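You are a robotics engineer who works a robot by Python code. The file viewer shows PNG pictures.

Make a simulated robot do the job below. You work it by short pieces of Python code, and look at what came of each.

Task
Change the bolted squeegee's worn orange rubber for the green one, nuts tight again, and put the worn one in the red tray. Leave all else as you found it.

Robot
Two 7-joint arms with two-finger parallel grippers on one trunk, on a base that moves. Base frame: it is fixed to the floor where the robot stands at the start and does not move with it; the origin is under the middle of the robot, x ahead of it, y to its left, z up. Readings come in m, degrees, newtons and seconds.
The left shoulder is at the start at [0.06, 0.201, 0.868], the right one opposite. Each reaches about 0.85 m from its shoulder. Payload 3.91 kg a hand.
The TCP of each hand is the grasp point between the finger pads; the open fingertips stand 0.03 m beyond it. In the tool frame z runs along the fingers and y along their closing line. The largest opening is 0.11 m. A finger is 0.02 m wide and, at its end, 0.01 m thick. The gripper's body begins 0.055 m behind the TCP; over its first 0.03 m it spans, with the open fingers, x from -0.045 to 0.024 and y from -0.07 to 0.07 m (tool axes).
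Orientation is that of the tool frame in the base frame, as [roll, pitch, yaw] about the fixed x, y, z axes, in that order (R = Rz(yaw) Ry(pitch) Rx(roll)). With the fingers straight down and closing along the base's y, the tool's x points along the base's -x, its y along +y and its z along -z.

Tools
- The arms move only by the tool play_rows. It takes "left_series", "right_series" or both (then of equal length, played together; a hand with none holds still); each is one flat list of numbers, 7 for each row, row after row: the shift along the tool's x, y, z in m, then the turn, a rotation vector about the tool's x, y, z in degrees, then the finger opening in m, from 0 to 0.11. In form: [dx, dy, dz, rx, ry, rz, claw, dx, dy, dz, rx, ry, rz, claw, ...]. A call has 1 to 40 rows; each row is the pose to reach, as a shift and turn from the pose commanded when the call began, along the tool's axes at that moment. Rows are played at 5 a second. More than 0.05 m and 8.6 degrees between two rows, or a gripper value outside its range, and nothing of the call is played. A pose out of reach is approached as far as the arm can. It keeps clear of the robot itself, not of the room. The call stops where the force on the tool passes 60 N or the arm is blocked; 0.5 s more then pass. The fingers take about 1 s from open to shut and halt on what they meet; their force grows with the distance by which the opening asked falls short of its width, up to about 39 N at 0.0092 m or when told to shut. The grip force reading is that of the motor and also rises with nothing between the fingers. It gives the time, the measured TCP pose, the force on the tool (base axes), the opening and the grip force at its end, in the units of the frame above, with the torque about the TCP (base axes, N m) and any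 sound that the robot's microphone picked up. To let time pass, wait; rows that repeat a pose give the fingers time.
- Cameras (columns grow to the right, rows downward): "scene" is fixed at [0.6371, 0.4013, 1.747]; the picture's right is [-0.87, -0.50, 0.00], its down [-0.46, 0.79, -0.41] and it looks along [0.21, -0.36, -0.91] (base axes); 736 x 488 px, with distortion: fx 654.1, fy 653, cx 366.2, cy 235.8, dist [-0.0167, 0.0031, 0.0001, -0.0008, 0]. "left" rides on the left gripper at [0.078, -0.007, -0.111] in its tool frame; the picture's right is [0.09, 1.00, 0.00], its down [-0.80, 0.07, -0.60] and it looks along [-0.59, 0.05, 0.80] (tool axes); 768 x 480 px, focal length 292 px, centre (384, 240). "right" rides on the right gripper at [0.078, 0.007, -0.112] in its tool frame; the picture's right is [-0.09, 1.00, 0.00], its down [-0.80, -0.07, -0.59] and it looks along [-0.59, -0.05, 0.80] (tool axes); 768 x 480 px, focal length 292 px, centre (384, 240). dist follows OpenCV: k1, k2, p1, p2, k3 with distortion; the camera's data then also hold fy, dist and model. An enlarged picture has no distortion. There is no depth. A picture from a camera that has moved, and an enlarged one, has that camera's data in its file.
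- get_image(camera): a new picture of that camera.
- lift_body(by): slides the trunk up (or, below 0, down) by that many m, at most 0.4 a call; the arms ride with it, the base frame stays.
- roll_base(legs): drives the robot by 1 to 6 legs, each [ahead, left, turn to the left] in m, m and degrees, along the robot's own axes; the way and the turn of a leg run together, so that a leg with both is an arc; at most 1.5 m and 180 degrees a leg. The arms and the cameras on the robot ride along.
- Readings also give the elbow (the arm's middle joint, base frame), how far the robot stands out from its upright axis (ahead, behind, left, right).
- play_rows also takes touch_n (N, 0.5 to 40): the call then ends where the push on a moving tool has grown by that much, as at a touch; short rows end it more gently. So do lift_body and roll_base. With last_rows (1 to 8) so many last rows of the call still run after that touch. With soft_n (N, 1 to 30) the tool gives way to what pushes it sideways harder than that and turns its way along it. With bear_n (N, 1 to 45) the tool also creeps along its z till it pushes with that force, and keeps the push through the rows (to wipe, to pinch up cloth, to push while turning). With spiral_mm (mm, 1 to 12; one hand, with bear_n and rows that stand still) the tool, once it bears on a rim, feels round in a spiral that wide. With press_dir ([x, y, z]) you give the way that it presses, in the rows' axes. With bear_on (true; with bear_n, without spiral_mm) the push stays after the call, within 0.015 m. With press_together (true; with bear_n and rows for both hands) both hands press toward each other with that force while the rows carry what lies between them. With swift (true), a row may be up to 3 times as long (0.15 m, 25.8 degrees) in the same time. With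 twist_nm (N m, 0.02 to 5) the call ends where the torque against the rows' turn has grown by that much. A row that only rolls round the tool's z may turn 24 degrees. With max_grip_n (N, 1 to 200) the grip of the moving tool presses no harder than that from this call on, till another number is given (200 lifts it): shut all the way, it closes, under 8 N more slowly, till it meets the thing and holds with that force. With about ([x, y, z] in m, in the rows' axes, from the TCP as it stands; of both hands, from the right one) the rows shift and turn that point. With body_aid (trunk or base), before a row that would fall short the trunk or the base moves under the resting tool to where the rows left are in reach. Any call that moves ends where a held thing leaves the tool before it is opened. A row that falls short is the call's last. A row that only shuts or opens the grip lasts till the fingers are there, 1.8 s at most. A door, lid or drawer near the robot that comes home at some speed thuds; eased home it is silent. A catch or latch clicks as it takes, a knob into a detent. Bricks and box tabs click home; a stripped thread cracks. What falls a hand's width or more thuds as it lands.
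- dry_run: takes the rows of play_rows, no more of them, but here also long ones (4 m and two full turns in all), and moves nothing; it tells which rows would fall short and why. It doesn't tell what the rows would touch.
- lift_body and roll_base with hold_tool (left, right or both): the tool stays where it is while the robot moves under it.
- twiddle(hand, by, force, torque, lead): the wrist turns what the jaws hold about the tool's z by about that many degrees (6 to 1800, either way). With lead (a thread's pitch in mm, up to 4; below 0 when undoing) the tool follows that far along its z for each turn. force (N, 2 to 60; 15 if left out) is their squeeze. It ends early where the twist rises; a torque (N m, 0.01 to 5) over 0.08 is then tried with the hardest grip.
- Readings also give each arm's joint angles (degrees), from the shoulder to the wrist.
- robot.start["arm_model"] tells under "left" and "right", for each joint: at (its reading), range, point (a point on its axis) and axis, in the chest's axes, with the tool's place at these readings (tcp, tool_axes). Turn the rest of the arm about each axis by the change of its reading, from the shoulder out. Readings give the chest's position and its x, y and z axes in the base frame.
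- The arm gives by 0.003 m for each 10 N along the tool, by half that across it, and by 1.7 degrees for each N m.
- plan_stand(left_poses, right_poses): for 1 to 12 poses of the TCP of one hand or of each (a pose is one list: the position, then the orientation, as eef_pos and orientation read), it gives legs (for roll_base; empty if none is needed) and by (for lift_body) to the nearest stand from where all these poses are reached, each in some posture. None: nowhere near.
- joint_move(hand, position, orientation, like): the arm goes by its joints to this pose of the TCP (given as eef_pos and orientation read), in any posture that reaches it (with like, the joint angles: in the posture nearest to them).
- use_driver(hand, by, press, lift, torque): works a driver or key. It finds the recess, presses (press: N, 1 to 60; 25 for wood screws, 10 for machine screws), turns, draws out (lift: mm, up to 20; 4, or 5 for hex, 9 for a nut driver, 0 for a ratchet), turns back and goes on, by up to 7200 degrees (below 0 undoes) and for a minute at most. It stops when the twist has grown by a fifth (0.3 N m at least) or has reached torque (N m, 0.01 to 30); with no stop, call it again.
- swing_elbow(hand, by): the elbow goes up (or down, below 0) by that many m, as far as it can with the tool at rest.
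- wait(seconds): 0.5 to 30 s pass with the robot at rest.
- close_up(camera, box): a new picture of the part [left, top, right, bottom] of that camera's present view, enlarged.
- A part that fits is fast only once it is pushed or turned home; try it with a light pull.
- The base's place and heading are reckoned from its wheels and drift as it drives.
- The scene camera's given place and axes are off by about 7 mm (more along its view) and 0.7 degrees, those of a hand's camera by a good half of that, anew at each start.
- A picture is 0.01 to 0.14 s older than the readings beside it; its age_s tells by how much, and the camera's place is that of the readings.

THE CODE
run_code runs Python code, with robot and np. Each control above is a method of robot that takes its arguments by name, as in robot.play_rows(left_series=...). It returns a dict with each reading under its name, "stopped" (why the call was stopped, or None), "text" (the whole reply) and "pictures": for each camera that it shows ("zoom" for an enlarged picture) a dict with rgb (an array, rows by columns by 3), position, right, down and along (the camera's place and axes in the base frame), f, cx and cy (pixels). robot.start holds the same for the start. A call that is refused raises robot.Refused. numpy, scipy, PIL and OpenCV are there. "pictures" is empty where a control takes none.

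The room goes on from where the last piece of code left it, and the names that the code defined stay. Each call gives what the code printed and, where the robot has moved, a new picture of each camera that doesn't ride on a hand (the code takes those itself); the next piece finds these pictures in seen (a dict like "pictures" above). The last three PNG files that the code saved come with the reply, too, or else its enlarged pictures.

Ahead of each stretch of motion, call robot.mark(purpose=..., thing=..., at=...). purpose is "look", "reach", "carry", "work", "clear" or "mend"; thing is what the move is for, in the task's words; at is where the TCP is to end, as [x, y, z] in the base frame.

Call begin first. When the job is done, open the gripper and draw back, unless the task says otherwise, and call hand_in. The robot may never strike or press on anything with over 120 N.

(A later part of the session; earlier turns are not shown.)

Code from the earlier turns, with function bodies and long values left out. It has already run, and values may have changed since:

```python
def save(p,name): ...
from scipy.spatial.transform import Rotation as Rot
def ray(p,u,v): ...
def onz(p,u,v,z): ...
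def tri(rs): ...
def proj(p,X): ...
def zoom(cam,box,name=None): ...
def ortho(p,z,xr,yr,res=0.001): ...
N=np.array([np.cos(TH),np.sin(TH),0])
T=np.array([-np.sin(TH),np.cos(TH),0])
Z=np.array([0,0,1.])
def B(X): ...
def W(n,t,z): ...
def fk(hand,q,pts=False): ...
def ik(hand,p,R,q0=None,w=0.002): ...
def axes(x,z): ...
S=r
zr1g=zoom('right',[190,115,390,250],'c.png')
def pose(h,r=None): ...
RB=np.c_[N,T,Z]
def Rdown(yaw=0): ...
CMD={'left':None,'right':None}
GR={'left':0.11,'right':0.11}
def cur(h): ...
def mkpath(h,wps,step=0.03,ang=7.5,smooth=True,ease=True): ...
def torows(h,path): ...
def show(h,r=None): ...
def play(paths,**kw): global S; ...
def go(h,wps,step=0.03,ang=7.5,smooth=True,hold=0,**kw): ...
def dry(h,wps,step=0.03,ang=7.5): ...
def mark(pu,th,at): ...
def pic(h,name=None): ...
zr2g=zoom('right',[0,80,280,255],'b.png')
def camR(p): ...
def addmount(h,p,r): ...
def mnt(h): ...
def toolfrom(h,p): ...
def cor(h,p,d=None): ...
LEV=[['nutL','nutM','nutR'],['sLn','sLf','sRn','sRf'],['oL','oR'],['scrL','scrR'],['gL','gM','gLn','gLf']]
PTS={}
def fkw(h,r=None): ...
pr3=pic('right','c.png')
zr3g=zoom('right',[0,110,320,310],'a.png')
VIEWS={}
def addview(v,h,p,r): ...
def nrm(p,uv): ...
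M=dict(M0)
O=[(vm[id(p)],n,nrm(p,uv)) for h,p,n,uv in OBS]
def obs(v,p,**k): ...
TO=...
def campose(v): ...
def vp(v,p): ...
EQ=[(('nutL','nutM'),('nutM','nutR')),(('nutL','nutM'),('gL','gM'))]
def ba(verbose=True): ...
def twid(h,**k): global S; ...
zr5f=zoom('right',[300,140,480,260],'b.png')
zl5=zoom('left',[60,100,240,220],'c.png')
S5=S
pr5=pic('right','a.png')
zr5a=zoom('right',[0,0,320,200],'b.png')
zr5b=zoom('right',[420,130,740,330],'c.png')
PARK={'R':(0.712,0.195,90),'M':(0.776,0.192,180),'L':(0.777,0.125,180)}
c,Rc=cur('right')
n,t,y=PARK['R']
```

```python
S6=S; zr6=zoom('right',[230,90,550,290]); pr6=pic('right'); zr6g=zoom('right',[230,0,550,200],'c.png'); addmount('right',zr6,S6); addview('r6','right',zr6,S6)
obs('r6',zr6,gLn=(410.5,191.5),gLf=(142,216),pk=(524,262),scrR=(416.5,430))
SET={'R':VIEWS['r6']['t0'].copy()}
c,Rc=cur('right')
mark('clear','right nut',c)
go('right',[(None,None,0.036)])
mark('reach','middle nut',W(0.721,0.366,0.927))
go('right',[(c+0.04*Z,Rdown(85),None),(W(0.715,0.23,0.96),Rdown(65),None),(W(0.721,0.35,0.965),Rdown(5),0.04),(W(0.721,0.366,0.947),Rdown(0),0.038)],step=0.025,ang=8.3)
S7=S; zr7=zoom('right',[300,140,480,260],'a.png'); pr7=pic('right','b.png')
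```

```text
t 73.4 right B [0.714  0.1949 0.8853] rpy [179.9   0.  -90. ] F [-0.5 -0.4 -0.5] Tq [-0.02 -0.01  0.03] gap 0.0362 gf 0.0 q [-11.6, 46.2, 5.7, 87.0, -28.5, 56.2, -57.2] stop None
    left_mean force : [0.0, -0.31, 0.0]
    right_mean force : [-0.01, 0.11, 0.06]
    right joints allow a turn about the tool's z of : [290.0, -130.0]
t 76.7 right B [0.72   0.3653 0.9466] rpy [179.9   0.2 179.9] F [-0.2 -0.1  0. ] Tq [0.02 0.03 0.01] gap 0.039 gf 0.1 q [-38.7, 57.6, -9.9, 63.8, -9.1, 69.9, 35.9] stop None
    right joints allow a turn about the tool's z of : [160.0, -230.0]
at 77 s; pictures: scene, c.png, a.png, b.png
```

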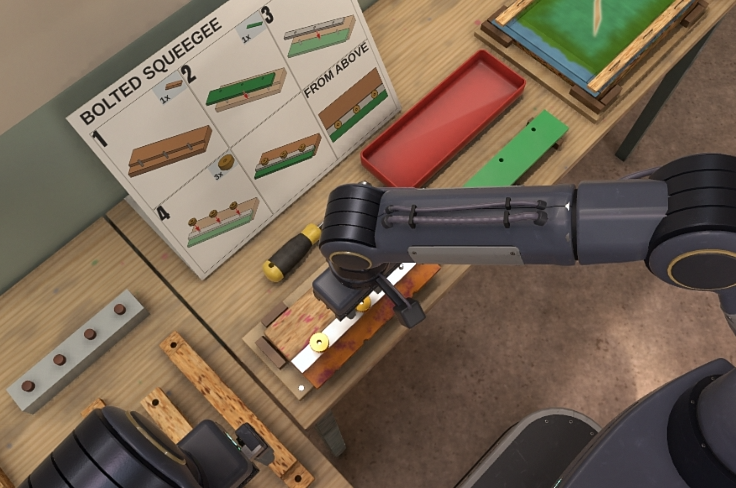

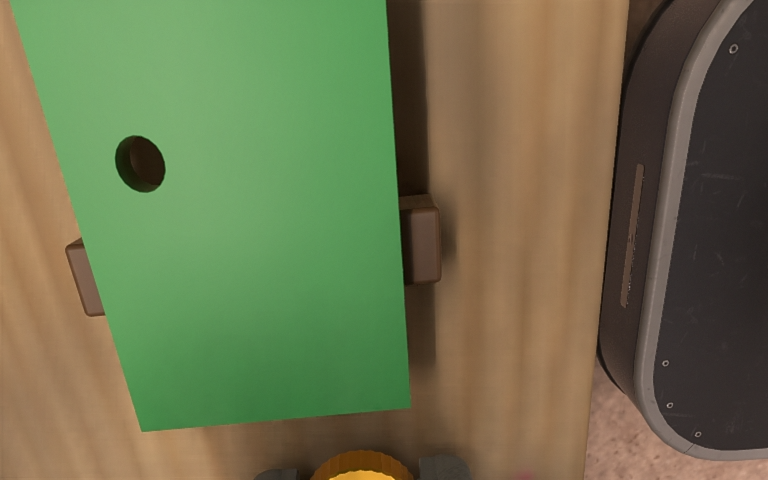

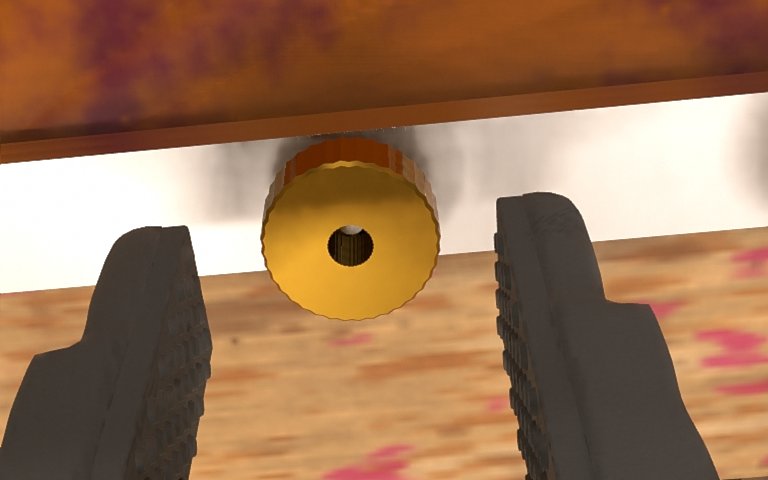

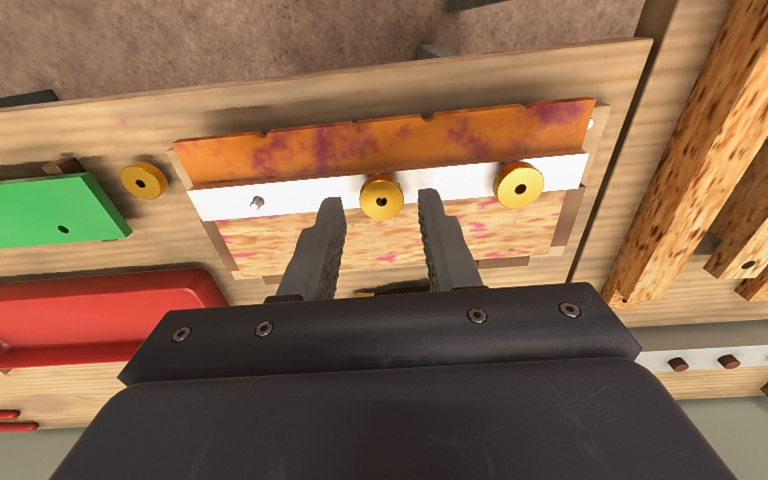

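```python
zr7a=zoom('right',[40,110,296,270],'a.png'); zr7b=zoom('right',[450,80,658,210],'b.png'); zr7s=zoom('right',[220,180,300,230],'c.png')
obs('r6',zr6g,gL=(140,164))
addmount('right',zr7,S7); addview('r7','right',zr7,S7)
```

```text
at 77 s; pictures: a.png, b.png, c.png
```

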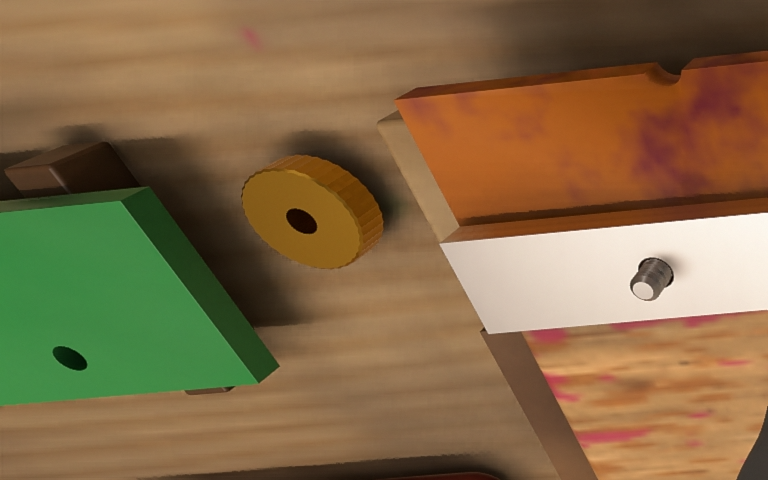

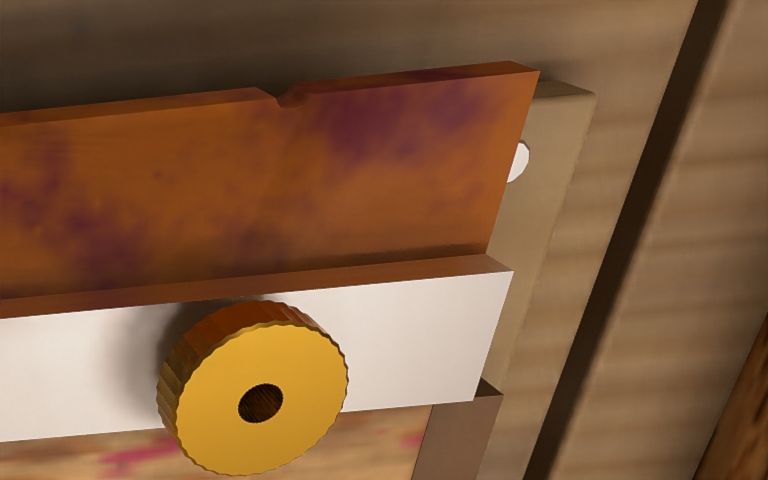

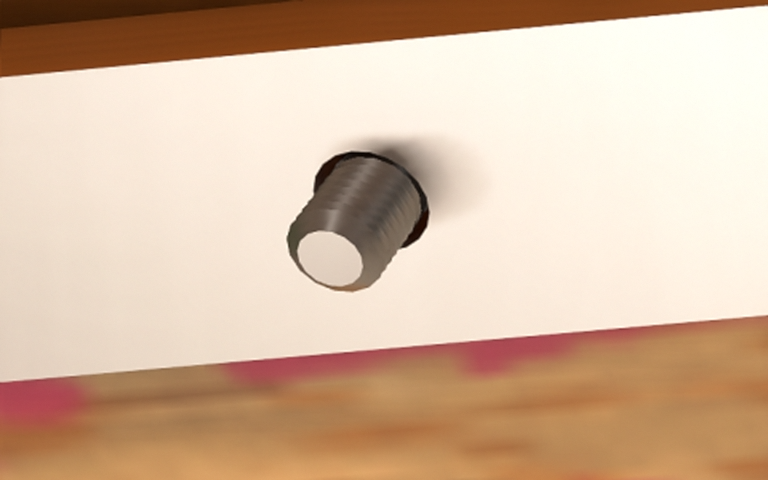

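```python
obs('r7',zr7a,gL=(70,358),gLn=(121,201),gLf=(258,383),pk=(253,38),sRn2=(440,243),sRf2=(489,334))
obs('r7',zr7b,nutL2=(261,403),sLn2=(513,271),sLf2=(473,401)); obs('r7',zr7,nutM2=(350.5,246))
obs('r5',zr5a,nutL2=(74,151),nutM2=(557,352)); obs('r5',zr5f,sRf2=(625,272))
O[:]=[o for o in O if o[:2]!=('r5','gLf')]
LEV[0]+=['nutL2','nutM2']; LEV[1]+=['sRf2']; LEV.append(['pk','gs']); EQ.append((('nutL','nutM'),('nutL2','nutM2')))
ba()
V=VIEWS['r7']; print('nut in tool',V['R'].T@(PTS['nutM2']-V['t']))
def intool(h,p,uv,z):
    a,b=M[h]; d=b@np.r_[nrm(p,uv),1]; return a+d*(z-a[2])/d[2]
print('held nut',intool('right',zr5f,(348.5,310),0.021),intool('right',zr5f,(348.5,310),0.022))
print('stud top',B(onz(vp('r7',zr7s),330,258,0.8975)),B(onz(vp('r7',zr7s),330,258,0.8985)),'hole',B(onz(vp('r7',zr7s),372,202,0.8914)))
```

```text
rms 0.57 mount [ 0.0004 -0.0007  0.0011 -0.0024 -0.0009  0.0015] [ 0.0001  0.0019  0.0033  0.0138 -0.0026  0.0069] [ 0.0008 -0.0005]
  outlier ('l1', 'sLn') [-3.4165 -0.2258]
gL [0.7386 0.1253 0.8735]
gLf [0.7505 0.1672 0.8736]
gLn [0.7008 0.1672 0.8735]
gM [0.7385 0.0474 0.8735]
gR [ 0.7386 -0.0304  0.8735]
gs [0.7164 0.2062 0.8496]
nutL [0.7219 0.4446 0.9069]
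nutL2 [0.7204 0.4437 0.9068]
nutM [0.7218 0.3667 0.9068]
nutM2 [0.7207 0.3659 0.9067]
nutR [0.7216 0.2889 0.9068]
oL [0.6842 0.4873 0.8828]
oR [0.684  0.2472 0.883 ]
pk [0.675  0.1965 0.8497]
sLf [0.7331 0.4867 0.8917]
sLn [0.7113 0.4867 0.8913]
sRf [0.7327 0.247  0.8915]
sRf2 [0.7319 0.2464 0.8916]
sRn [0.7108 0.2472 0.8916]
scrL [0.703  0.4986 0.8618]
scrR [0.7028 0.2351 0.8617]
l1 [0.624  0.6357 1.1813] [-179.88   -0.21  179.16] [ 0.0001  0.0003 -0.0003  0.0001 -0.0002 -0.0001]
r1 [0.6423 0.2524 1.2626] [-179.94   -0.03  179.13] [ 0.0003 -0.0007  0.     -0.0004 -0.0003 -0.0006]
r2 [0.7258 0.287  0.9763] [ 179.76   -0.17 -179.88] [-0.0001  0.0005 -0.0001 -0.0001 -0.0007 -0.0012]
r3 [0.7196 0.2866 0.9292] [ 179.85   -0.27 -179.85] [ 0.0001 -0.0004  0.0004  0.0005  0.0002  0.0007]
r5 [0.7211 0.2883 0.9374] [179.22   0.15  31.57] [-0.0002 -0.0001  0.0001  0.0005 -0.0003  0.0007]
r6 [0.7125 0.1956 0.886 ] [-179.99    0.03  -90.  ] [-0.0003  0.0001 -0.0003 -0.      0.0002  0.0002]
r7 [0.7196 0.3657 0.9468] [179.97   0.16 179.89] [ 0.0001  0.0002  0.0001 -0.0001  0.0007  0.0002]
nut in tool [-0.001   0.0002  0.0401]
held nut [-0.      0.0001  0.021 ] [-0.0006  0.      0.022 ]
stud top [0.7217 0.2871 0.8975] [0.7212 0.2877 0.8985] hole [0.721  0.288  0.8914]
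at 77 s; pictures: none, as the robot has not moved
```

```python
c,Rc=cur('right')
go('right',[(c+W(0.0008,0.0002,-0.0205),None,0.033)],step=0.012)
z=zoom('right',[300,140,480,260],'a.png')
mark('work','middle nut',W(0.7207,0.3659,0.937))
def twid(h,**k):
    global S
    S=robot.twiddle(hand=h,**k); CMD[h]=None; GR[h]=S[h+'_finger_gap']; show(h); return S
r=twid('right',by=-1800,lead=-1.0,force=20,torque=1.0)
S8=S; zr8=zoom('right',[300,140,480,260],'b.png'); pr8=pic('right','c.png')
```

```text
t 77.6 right B [0.7212 0.3649 0.928 ] rpy [-180.     0.1  179.9] F [0.1 0.3 0.1] Tq [-0.02 -0.01  0.02] gap 0.0342 gf 0.3 q [-38.1, 59.1, -9.9, 64.9, -9.2, 67.5, 35.9] stop None
    right joints allow a turn about the tool's z of : [160.0, -230.0]
t 135.3 right B [0.7223 0.3665 0.9348] rpy [179.4   0.9  31.4] F [ 0.3  0.8 -0.8] Tq [-0.    0.01 -0.04] gap 0.0253 gf 17.4 q [-19.2, 62.0, 29.4, 63.2, -43.1, 78.2, -158.3] stop it has come off its thread and is still held
    fingers rolled : -1470.0
    strokes : 9
at 135 s; pictures: scene, a.png, b.png, c.png
```

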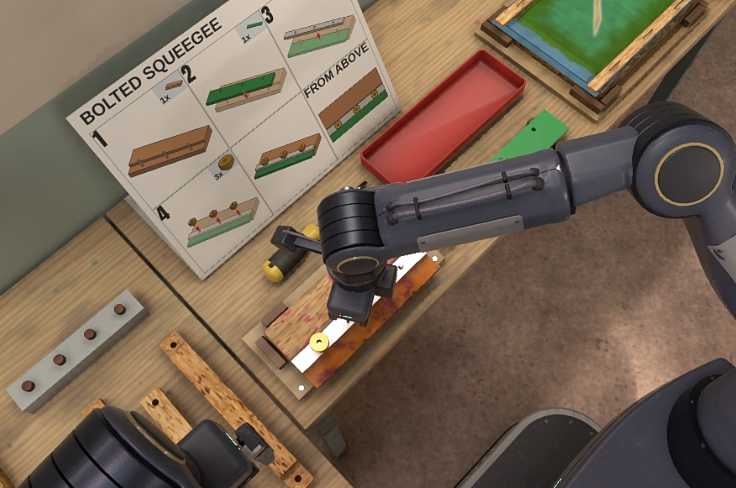

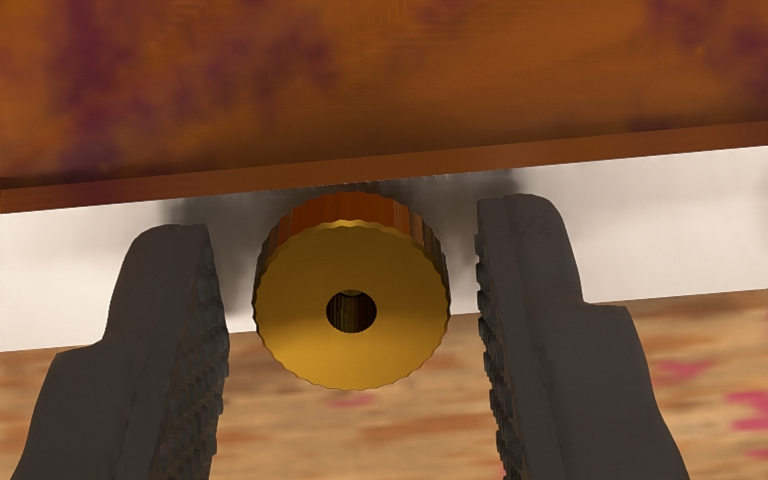

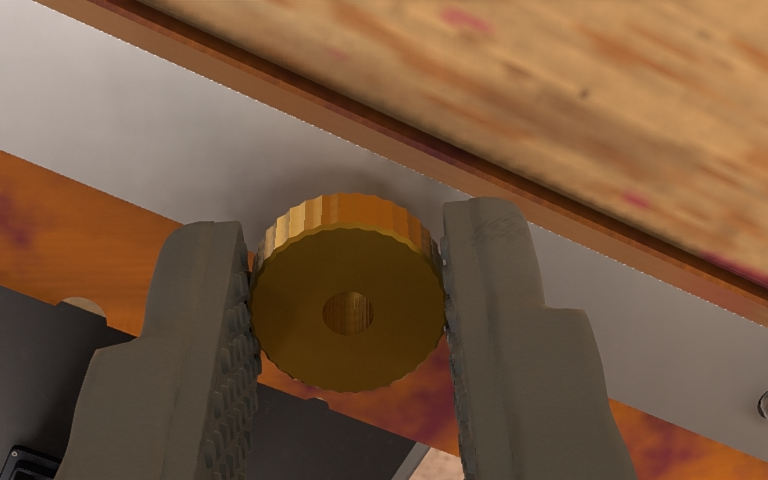

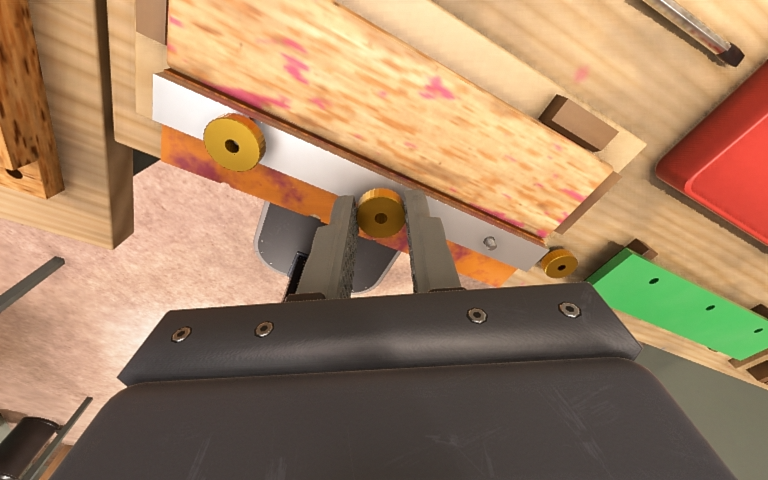

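```python
zr8a=zoom('right',[120,40,328,170],'c.png'); zr8b=zoom('right',[460,190,768,382])
PARK['M']=(0.776,0.188,180)
c,Rc=cur('right'); n,t,y=PARK['M']; GR['right']=0.0205
mark('carry','middle nut',W(n,t,0.886))
go('right',[(c+0.02*Z,Rdown(210),None),(W(0.77,0.21,0.95),Rdown(185),None),(W(n,t,0.93),Rdown(y),None),(W(n,t,0.894),Rdown(y),None)],step=0.022,ang=8.3)
go('right',[(W(n,t,0.880),None,None)],step=0.002,touch_n=2.5)
zr9=zoom('right',[230,90,550,290],'b.png'); S9=S
```

```text
t 138.3 right B [0.7746 0.1858 0.8946] rpy [179.9  -0.1   0.3] F [-0.2  0.  -0.5] Tq [0.   0.02 0.03] gap 0.0253 gf 16.9 q [-1.1, 54.6, 22.1, 70.6, -40.5, 68.6, -146.7] stop None
    right joints allow a turn about the tool's z of : [360.0, -30.0]
t 140.5 right B [0.7743 0.1849 0.8849] rpy [179.9  -0.1   0.3] F [ 0.  -0.5 -1.2] Tq [-0.04 -0.02 -0.03] gap 0.0253 gf 17.5 q [-0.9, 55.5, 21.8, 70.7, -40.9, 67.6, -146.7] stop stopped in row 8 (right hand): the force on the tool changed by as much as was asked; the commanded pose now lies on the row's line, as far along as the tool got
    right joints allow a turn about the tool's z of : [360.0, -30.0]
    stopped in row 8 (right hand) : the force on the tool changed by as much as was asked; the commanded pose now lies on the row's line, as far along as the tool got
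at 140 s; pictures: scene, c.png, b.png
```

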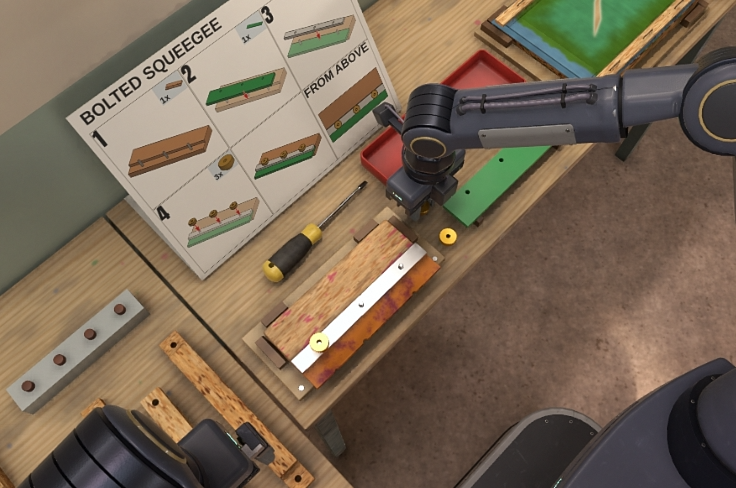

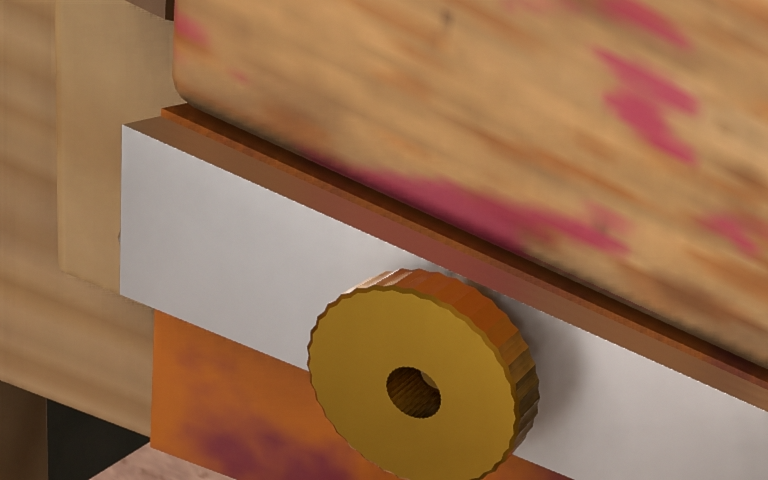

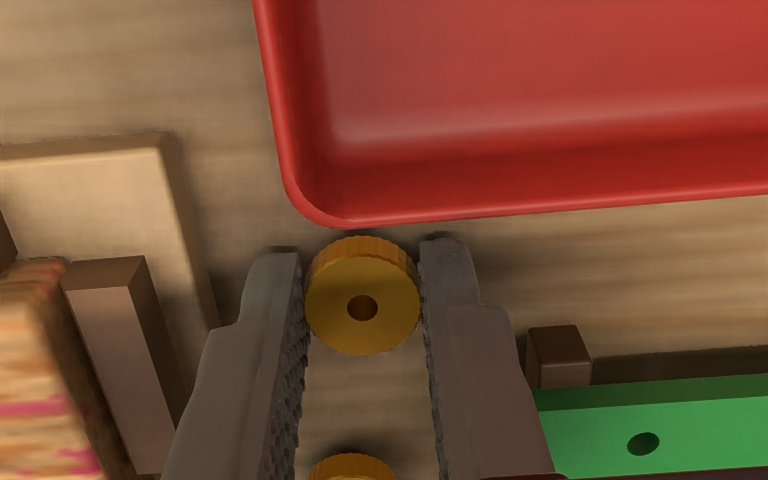

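```python
def est(h):
    p=pic(h); t1,R1=toolfrom(h,p); t2,R2=pose(h); return (t1+t2)/2,Rot.from_matrix(np.array([R1,R2])).mean().as_matrix()
CMD['right']=est('right'); c,Rc=cur('right'); SET['M']=c.copy()
mark('clear','middle nut',c)
go('right',[(None,None,0.036)])
mark('reach','left nut',W(0.7205,0.4437,0.927))
go('right',[(c+0.04*Z,Rdown(174),None),(W(0.765,0.22,0.96),Rdown(145),None),(W(0.723,0.43,0.965),Rdown(10),0.04),(W(0.721,0.4437,0.947),Rdown(0),0.038)],step=0.025,ang=8.3)
S10=S; zr10=zoom('right',[300,140,480,260],'a.png'); pr10=pic('right','b.png')
```

```text
t 141.0 right B [0.7762 0.1877 0.8857] rpy [180.    0.1  -0.2] F [-0.6  0.9  0.1] Tq [ 0.02 -0.    0.  ] gap 0.0359 gf 0.1 q [-1.1, 55.6, 21.7, 70.5, -40.8, 67.7, -146.1] stop None
    left_mean force : [-0.35, -0.16, 0.25]
    right_mean force : [0.24, -0.15, -0.22]
    right joints allow a turn about the tool's z of : [360.0, -30.0]
t 146.2 right B [0.7256 0.4456 0.9488] rpy [179.9   0.3 179.5] F [ 0.2 -0.1  0. ] Tq [-0.01 -0.    0.01] gap 0.0393 gf 0.0 q [-42.8, 68.7, -8.9, 45.8, -7.6, 78.2, 40.6] stop None
    right joints allow a turn about the tool's z of : [140.0, -230.0]
at 146 s; pictures: scene, a.png, b.png
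```

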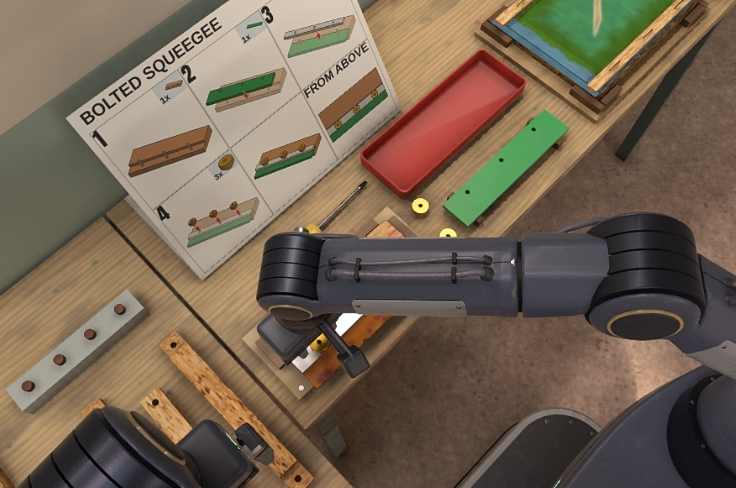

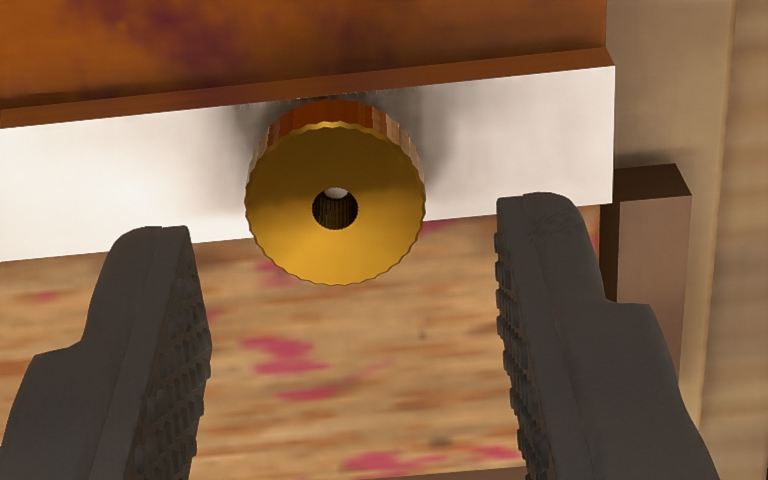

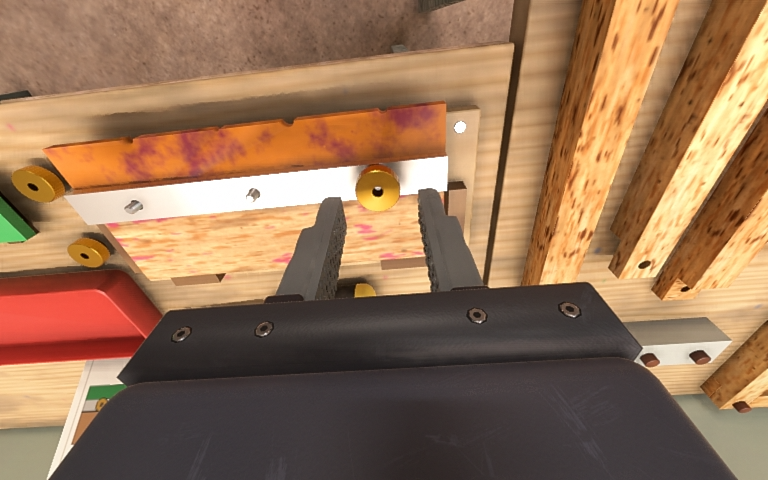

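```python
zr10a=zoom('right',[0,110,288,290],'a.png'); zr10b=zoom('right',[400,90,528,170],'b.png')
t,R=est('right'); print(B(t),B(fkw('right')[0]),B(fkw('right',S7)[0]),B(VIEWS['r7']['t']))
for z in(0.040,0.041,0.042): print(intool('right',zr10,(335.5,208.5),z))
```

```text
[0.7261 0.4453 0.9484] [0.725  0.4441 0.9496] [0.7189 0.3651 0.9493] [0.7196 0.3657 0.9468]
[ 0.0052 -0.0013  0.04  ]
[ 0.0047 -0.0014  0.041 ]
[ 0.0042 -0.0015  0.042 ]
at 146 s; pictures: a.png, b.png
```

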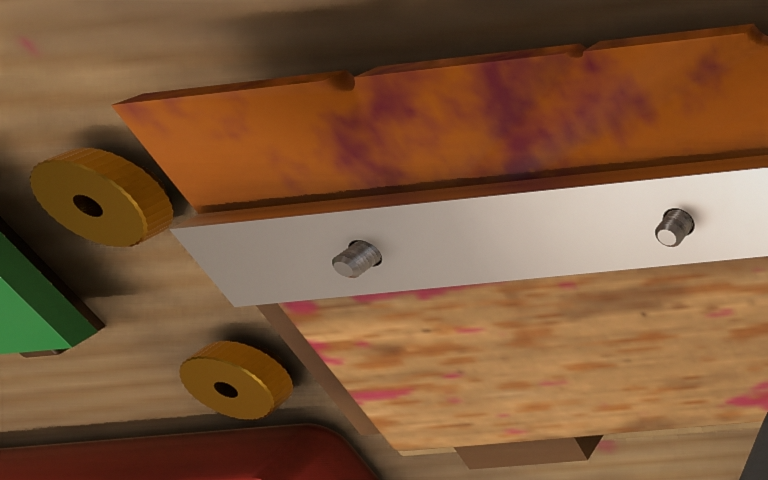

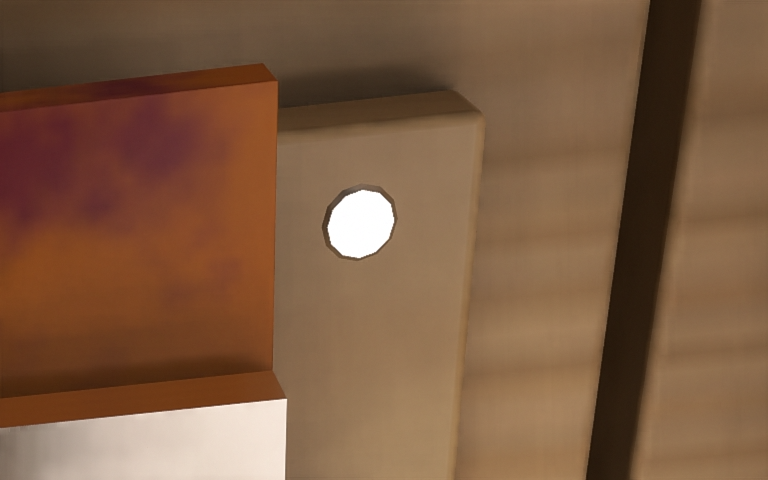

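```python
addmount('right',zr10,S10); addview('r10','right',zr10,S10)
CMD['right']=(t,R); c=t
go('right',[(c+W(-0.005,-0.0013,-0.007),Rdown(0),None),(c+W(-0.0053,-0.0014,-0.0208),Rdown(0),0.033)],step=0.01)
z=zoom('right',[300,140,480,260],'a.png')
mark('work','left nut',W(0.7207,0.4437,0.937))
r=twid('right',by=-1800,lead=-1.0,force=20,torque=1.0)
S11=S; zr11=zoom('right',[300,140,480,260],'b.png'); pr11=pic('right','c.png')
```

```text
t 147.3 right B [0.7193 0.4433 0.9275] rpy [ 179.7   -0.2 -179.9] F [ 0.4 -0.2  0.1] Tq [-0.    0.01  0.  ] gap 0.0329 gf 0.1 q [-42.5, 68.7, -8.6, 49.6, -7.5, 74.5, 40.4] stop None
    right joints allow a turn about the tool's z of : [150.0, -230.0]
t 206.6 right B [0.721  0.4443 0.9364] rpy [179.3   0.1  30.7] F [0.1 0.  0.6] Tq [-0.01 -0.01 -0.02] gap 0.0251 gf 19.3 q [-30.6, 70.4, 23.7, 47.7, -38.2, 81.5, -157.9] stop it has come off its thread and is still held
    fingers rolled : -1470.0
    strokes : 9
at 207 s; pictures: scene, a.png, b.png, c.png
```

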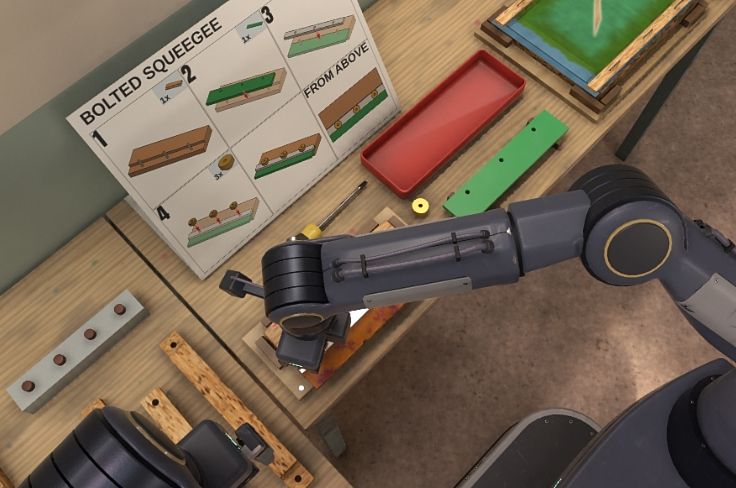

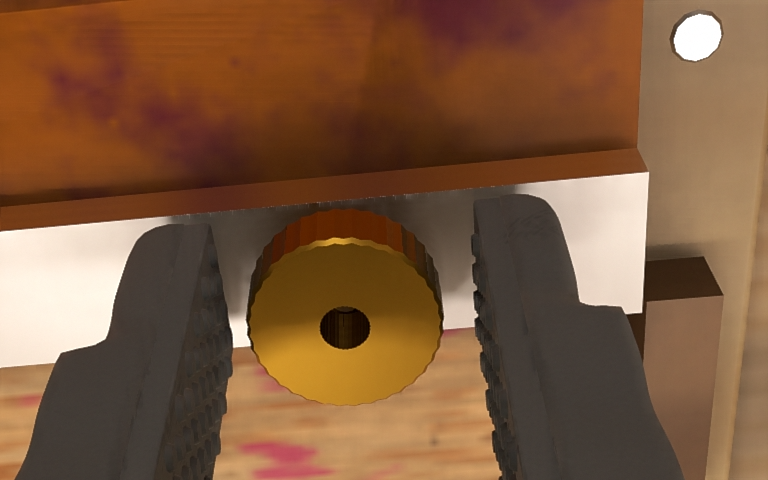

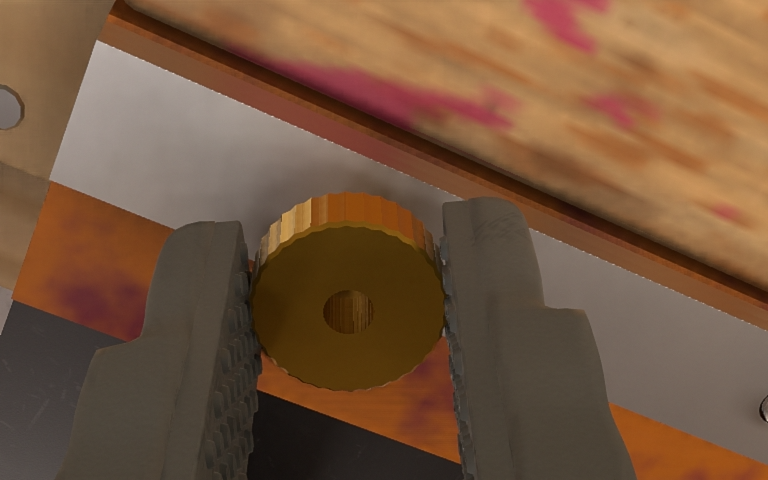

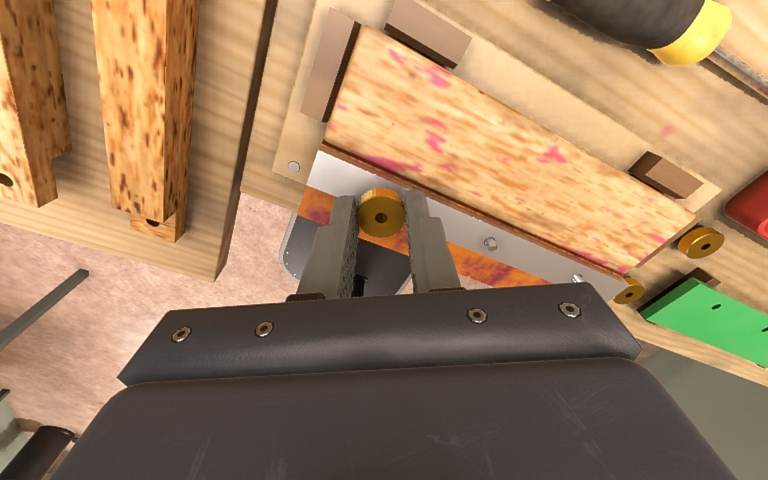

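```python
zr11b=zoom('right',[460,190,768,382])
def both(pl_,pr_,**kw):
    n=max(len(pl_),len(pr_)); return play({'left':pl_+[pl_[-1]]*(n-len(pl_)),'right':pr_+[pr_[-1]]*(n-len(pr_))},**kw)
def still(h,n): c,R=cur(h); return [(c,R,GR[h])]*n
PARK['L']=(0.777,0.120,180)
t,R=est('right'); CMD['right']=(t,Rdown(210.3)); c=t
CMD['left']=(VIEWS['l1']['t'],VIEWS['l1']['R'])
n,t,y=PARK['L']; GR['right']=0.0205
mark('carry','left nut',W(n,t,0.886))
pR=mkpath('right',[(c+0.02*Z,Rdown(210),None),(W(0.772,0.15,0.95),Rdown(184),None),(W(n,t,0.93),Rdown(y),None),(W(n,t,0.896),Rdown(y),None)],step=0.024,ang=8.3)
pL=still('left',5)+mkpath('left',[(W(0.70,0.45,1.04),Rdown(-65),0.06),(W(0.721,0.366,0.96),Rdown(-90),0.04)],step=0.03,ang=8)
print(len(pR),len(pL))
both(pL,pR)
z=zoom('right',[230,90,550,290],'a.png'); pic('left','b.png')
```

```text
18 19
t 211.7 left B [0.72   0.3649 0.9622] rpy [179.6   0.   89.9] F [-0.5  0.1  0.7] Tq [ 0.    0.03 -0.01] gap 0.0389 gf 0.1 q [-10.1, 41.5, 14.8, 81.4, -30.8, 68.7, -53.2] stop None
    left joints allow a turn about the tool's z of : [130.0, -280.0]
    right joints allow a turn about the tool's z of : [360.0, -20.0]
t 211.7 right B [0.7813 0.1186 0.8989] rpy [179.5   0.1   0.7] F [-0.4 -0.4 -0.1] Tq [0.   0.   0.01] gap 0.0251 gf 19.3 q [2.4, 50.6, 16.3, 71.0, -36.1, 67.4, -156.5] stop None
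    left joints allow a turn about the tool's z of : [130.0, -280.0]
    right joints allow a turn about the tool's z of : [360.0, -20.0]
at 212 s; pictures: scene, a.png, b.png
```

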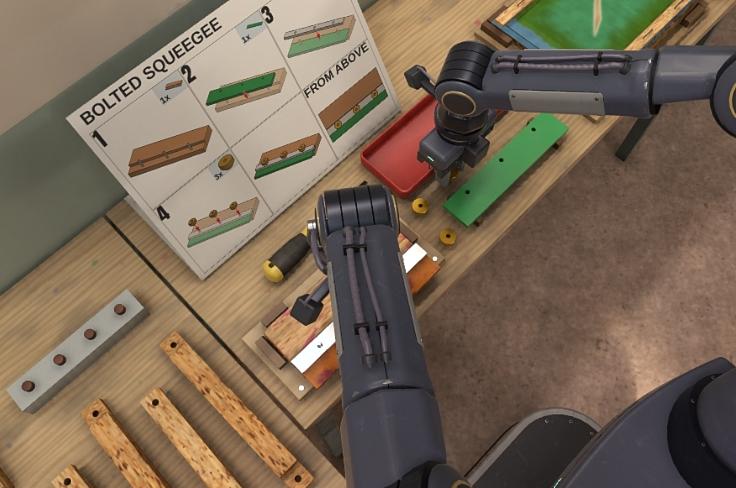

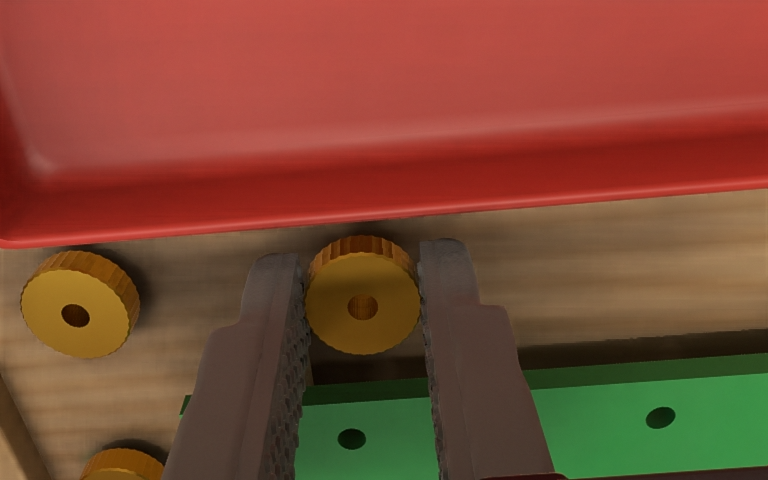

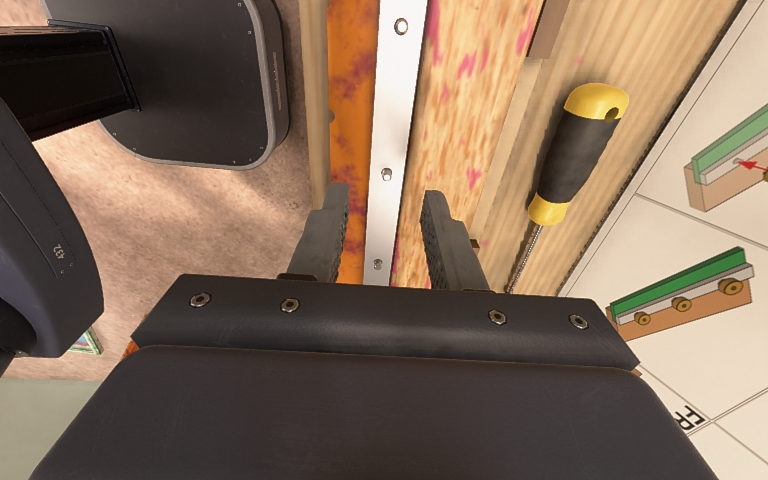

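```python
t,R=est('right'); CMD['right']=(t,R); print(B(t))
go('right',[(W(0.778,0.119,0.892),Rdown(180),None),(W(0.778,0.119,0.879),None,None)],step=0.0025,touch_n=2.5)
S12=S; zr12=zoom('right',[230,90,550,290]); pr12=pic('right')
zl12a=zoom('left',[340,0,468,80],'a.png'); zl12b=zoom('left',[300,150,492,270],'b.png'); zl12c=zoom('left',[320,220,448,300],'c.png')
```

```text
[0.7808 0.1188 0.8985]
t 213.9 right B [0.7763 0.1206 0.8863] rpy [179.9  -0.3  -0.4] F [ 0.1  1.4 -0.1] Tq [ 0.05 -0.01  0.02] gap 0.0251 gf 19.3 q [2.8, 50.9, 15.9, 73.0, -36.3, 64.8, -154.8] stop stopped in row 9 (right hand): the force on the tool changed by as much as was asked; the commanded pose now lies on the row's line, as far along as the tool got
    right joints allow a turn about the tool's z of : [360.0, -20.0]
    stopped in row 9 (right hand) : the force on the tool changed by as much as was asked; the commanded pose now lies on the row's line, as far along as the tool got
at 214 s; pictures: scene, a.png, b.png, c.png
```

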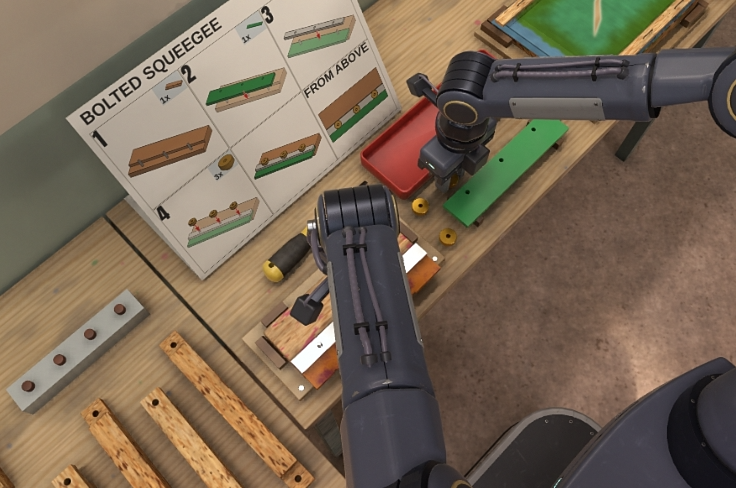

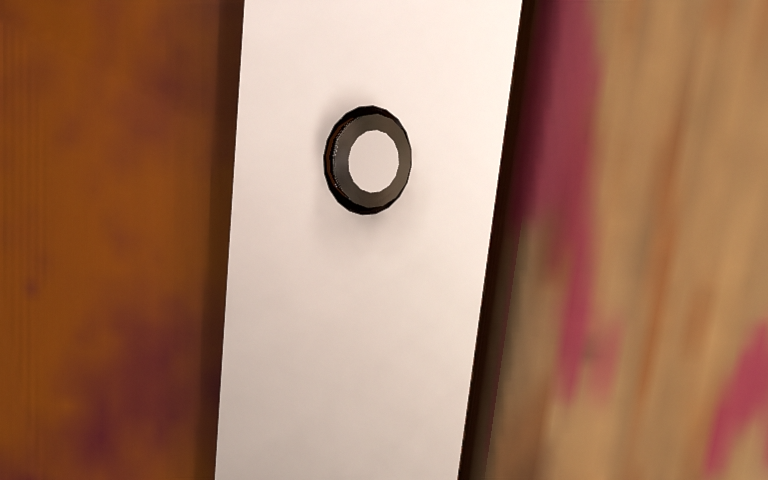

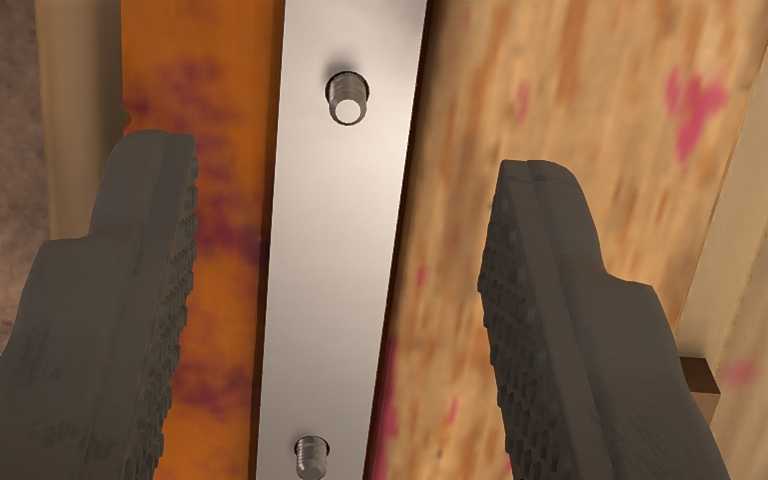

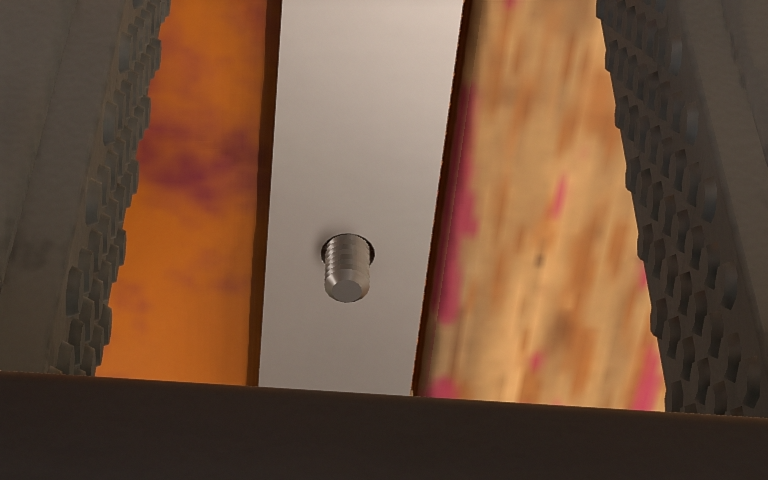

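```python
addmount('left',zl12a,S12); addview('l12','left',zl12a,S12)
obs('l12',zl12a,stL3=(373.5,161)); obs('l12',zl12b,stM3=(347.5,111)); obs('l12',zl12c,stR3=(346.5,291))
TO+=[('left',(0.01,-1,0.0389),nrm(zl12b,(196,136))),('left',(0.01,1,0.0389),nrm(zl12b,(502,160))),('left',(-0.01,1,0.0389),nrm(zl12b,(479,280)))]
obs('r10',zr10a,stM3=(667,237),stR3=(342,268),gLf=(68,349),pk=(29,45),pR=(88,206)); obs('r10',zr10b,scrL=(361.5,225)); obs('r7',zr7a,pR=(302,221))
LEV.append(['stL3','stM3','stR3']); EQ.append((('nutL','nutM'),('stM3','stR3')))
ba(False)
for k in('stM3','stR3','pR'): print(k,B(PTS[k]))
zt=PTS['stM3'][2]; V=VIEWS['l12']; print(B(V['t']),Rot.from_matrix(RB.T@V['R']).as_euler('xyz',degrees=True))
print('studs',[B(onz(vp('l12',p),*uv,zt)) for p,uv in((zl12a,(373.5,161)),(zl12b,(347.5,111)),(zl12c,(346.5,291)))])
print('holes',[B(onz(vp('l12',p),*uv,0.8915)) for p,uv in((zl12a,(367.5,160)),(zl12b,(347.5,92)),(zl12c,(348,254)))])
print('edges',[B(onz(vp('l12',p),*uv,0.8915)) for p,uv in((zl12a,(244,0)),(zl12a,(522,0)),(zl12c,(259,385)),(zl12c,(412,393)))])
print(B(cur('left')[0]))
```

```text
rms 0.57 mount [ 0.0004 -0.0007  0.0013 -0.002  -0.0009  0.001 ] [-0.      0.0018  0.0031  0.0148 -0.0025  0.0068] [ 0.0008 -0.0005]
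  outlier ('l1', 'sLn') [-3.3694 -0.2152]
stM3 [0.7211 0.3663 0.8994]
stR3 [0.7212 0.2885 0.8994]
pR [0.713  0.1944 0.8635]
[0.72   0.3665 0.9619] [179.6608  -0.022   90.095 ]
studs [array([0.7212, 0.4442, 0.8994]), array([0.7211, 0.3663, 0.8994]), array([0.7212, 0.2885, 0.8994])]
holes [array([0.7211, 0.4442, 0.8915]), array([0.7213, 0.3661, 0.8915]), array([0.7213, 0.2881, 0.8915])]
edges [array([0.71  , 0.4535, 0.8915]), array([0.7321, 0.4555, 0.8915]), array([0.7104, 0.262 , 0.8915]), array([0.7326, 0.2622, 0.8915])]
[0.721 0.366 0.96 ]
at 214 s; pictures: none, as the robot has not moved
```

```python
t,R=est('right'); SET['L']=t.copy(); CMD['right']=(W(0.778,0.119,t[2]),Rdown(180)); c=CMD['right'][0]
mark('clear','left nut',c)
go('right',[(None,None,0.036)])
def Rp(deg):  # fingers point along +n, pitched down by deg; camera on the right side
    a=np.radians(deg); return axes(-T,np.cos(a)*N-np.sin(a)*Z)
mark('reach','clamp strip',W(0.7212,0.366,0.915))
pR=mkpath('right',[(c+0.04*Z,Rdown(174),None),(W(0.75,0.115,0.96),Rdown(150),None),(W(0.64,0.11,0.97),Rdown(90),0.03)],step=0.025,ang=8.3)
pL=mkpath('left',[(W(0.7218,0.3658,0.9145),None,0.033)],step=0.005)
both(pL,pR)
S13=S; zl13a=zoom('left',[340,0,468,80],'a.png'); zl13b=zoom('left',[300,170,492,290],'b.png')
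dry('right',[(W(0.60,0.2,0.93),Rp(45),None),(W(0.61,0.366,0.88),Rp(0),None)])
```

```text
t 214.7 right B [0.7766 0.1212 0.8865] rpy [179.9  -0.2  -0.4] F [0.3 0.3 0.8] Tq [-0.03 -0.01 -0.01] gap 0.0359 gf 0.1 q [2.7, 51.0, 16.0, 72.8, -36.2, 64.9, -154.8] stop None
    left_mean force : [-0.14, -0.23, 0.08]
    right_mean force : [-0.2, 0.02, -0.02]
    right joints allow a turn about the tool's z of : [360.0, -20.0]
t 217.9 left B [0.7212 0.3673 0.9165] rpy [179.8   0.   90.1] F [ 0.3  0.3 -1. ] Tq [-0.02  0.    0.01] gap 0.033 gf 0.0 q [-9.1, 45.2, 13.4, 83.8, -32.5, 62.8, -52.2] stop None
    left joints allow a turn about the tool's z of : [130.0, -280.0]
    right joints allow a turn about the tool's z of : [310.0, -120.0]
t 217.9 right B [0.6387 0.1122 0.9661] rpy [-179.7    0.1  -90.6] F [ 0.1 -0.1 -0.3] Tq [-0.04 -0.    0.  ] gap 0.03 gf 0.2 q [-10.4, 23.4, 0.9, 102.5, -23.3, 59.9, -66.2] stop None
    left joints allow a turn about the tool's z of : [130.0, -280.0]
    right joints allow a turn about the tool's z of : [310.0, -120.0]
right hand would fall short: row 13 (row 13: the arm would meet the robot's body; short by 0.016 m and 4.0 degrees; the last pose is in reach with the trunk moved by -0.05 m; with body_aid the robot looks for a place from which the rows are in reach)
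at 218 s; pictures: scene, a.png, b.png
```

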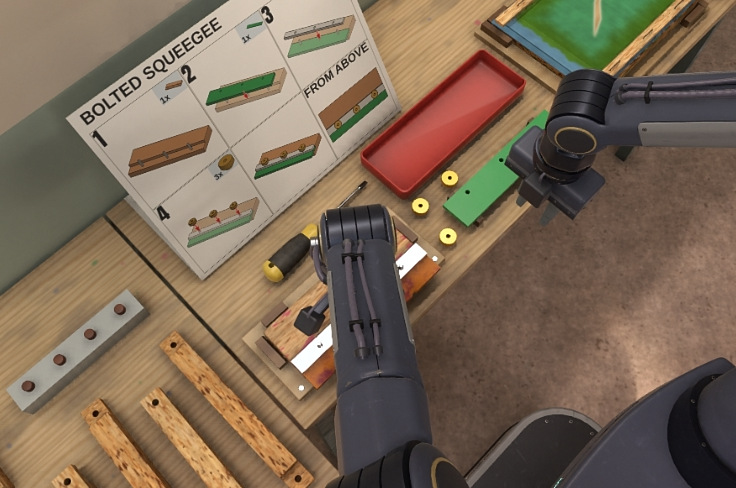

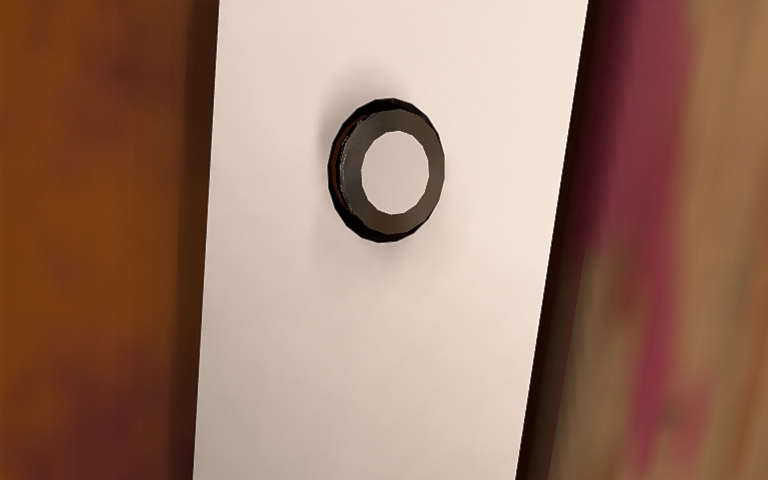

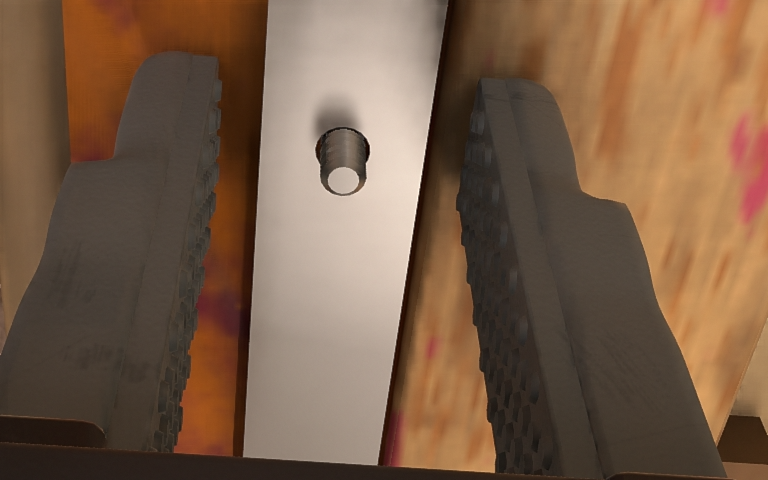

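```python
addmount('left',zl13a,S13); addview('l13','left',zl13a,S13)
obs('l13',zl13a,stL3=(395,172.5)); obs('l13',zl13b,stM3=(343,180.5)); EQ.append((('nutL','nutM'),('stM3','stL3')))
PTS['stL3']=W(0.7212,0.4442,0.8994)
ba(False); V=VIEWS['l13']; print(B(V['t']),Rot.from_matrix(RB.T@V['R']).as_euler('xyz',degrees=True),[B(PTS[k]) for k in('stL3','stM3','stR3')])
dz=float(np.clip(0.9146-V['t'][2],-0.003,0)); print(dz)
c,Rc=cur('left')
play({'left':[(c+dz*Z,Rc,0.028),(c+dz*Z,Rc,0.016),(c+dz*Z,Rc,0.016)]})
S14=S; zl14a=zoom('left',[340,0,468,80],'a.png'); zl14b=zoom('left',[300,170,492,290],'b.png')
```

```text
rms 0.56 mount [ 0.0004 -0.0007  0.0013 -0.002  -0.0008  0.001 ] [-0.      0.0018  0.0031  0.0149 -0.0025  0.0068] [ 0.0008 -0.0005]
  outlier ('l1', 'sLn') [-3.355  -0.2157]
[0.7211 0.3668 0.9169] [179.8125  -0.0802  90.0682] [array([0.7212, 0.4442, 0.8993]), array([0.7211, 0.3664, 0.8993]), array([0.7212, 0.2886, 0.8993])]
-0.0023446932299155954
t 218.8 left B [0.7211 0.3655 0.914 ] rpy [-180.    -0.1   90.1] F [ 0.8 -1.2  2.2] Tq [0.03 0.06 0.  ] gap 0.0218 gf 22.4 q [-9.0, 45.4, 13.3, 83.9, -32.5, 62.5, -52.1] stop None
    left_mean force : [0.46, -0.85, 1.82]
    right_mean force : [-0.01, 0.37, -0.51]
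    left joints allow a turn about the tool's z of : [130.0, -280.0]
at 219 s; pictures: scene, a.png, b.png
```

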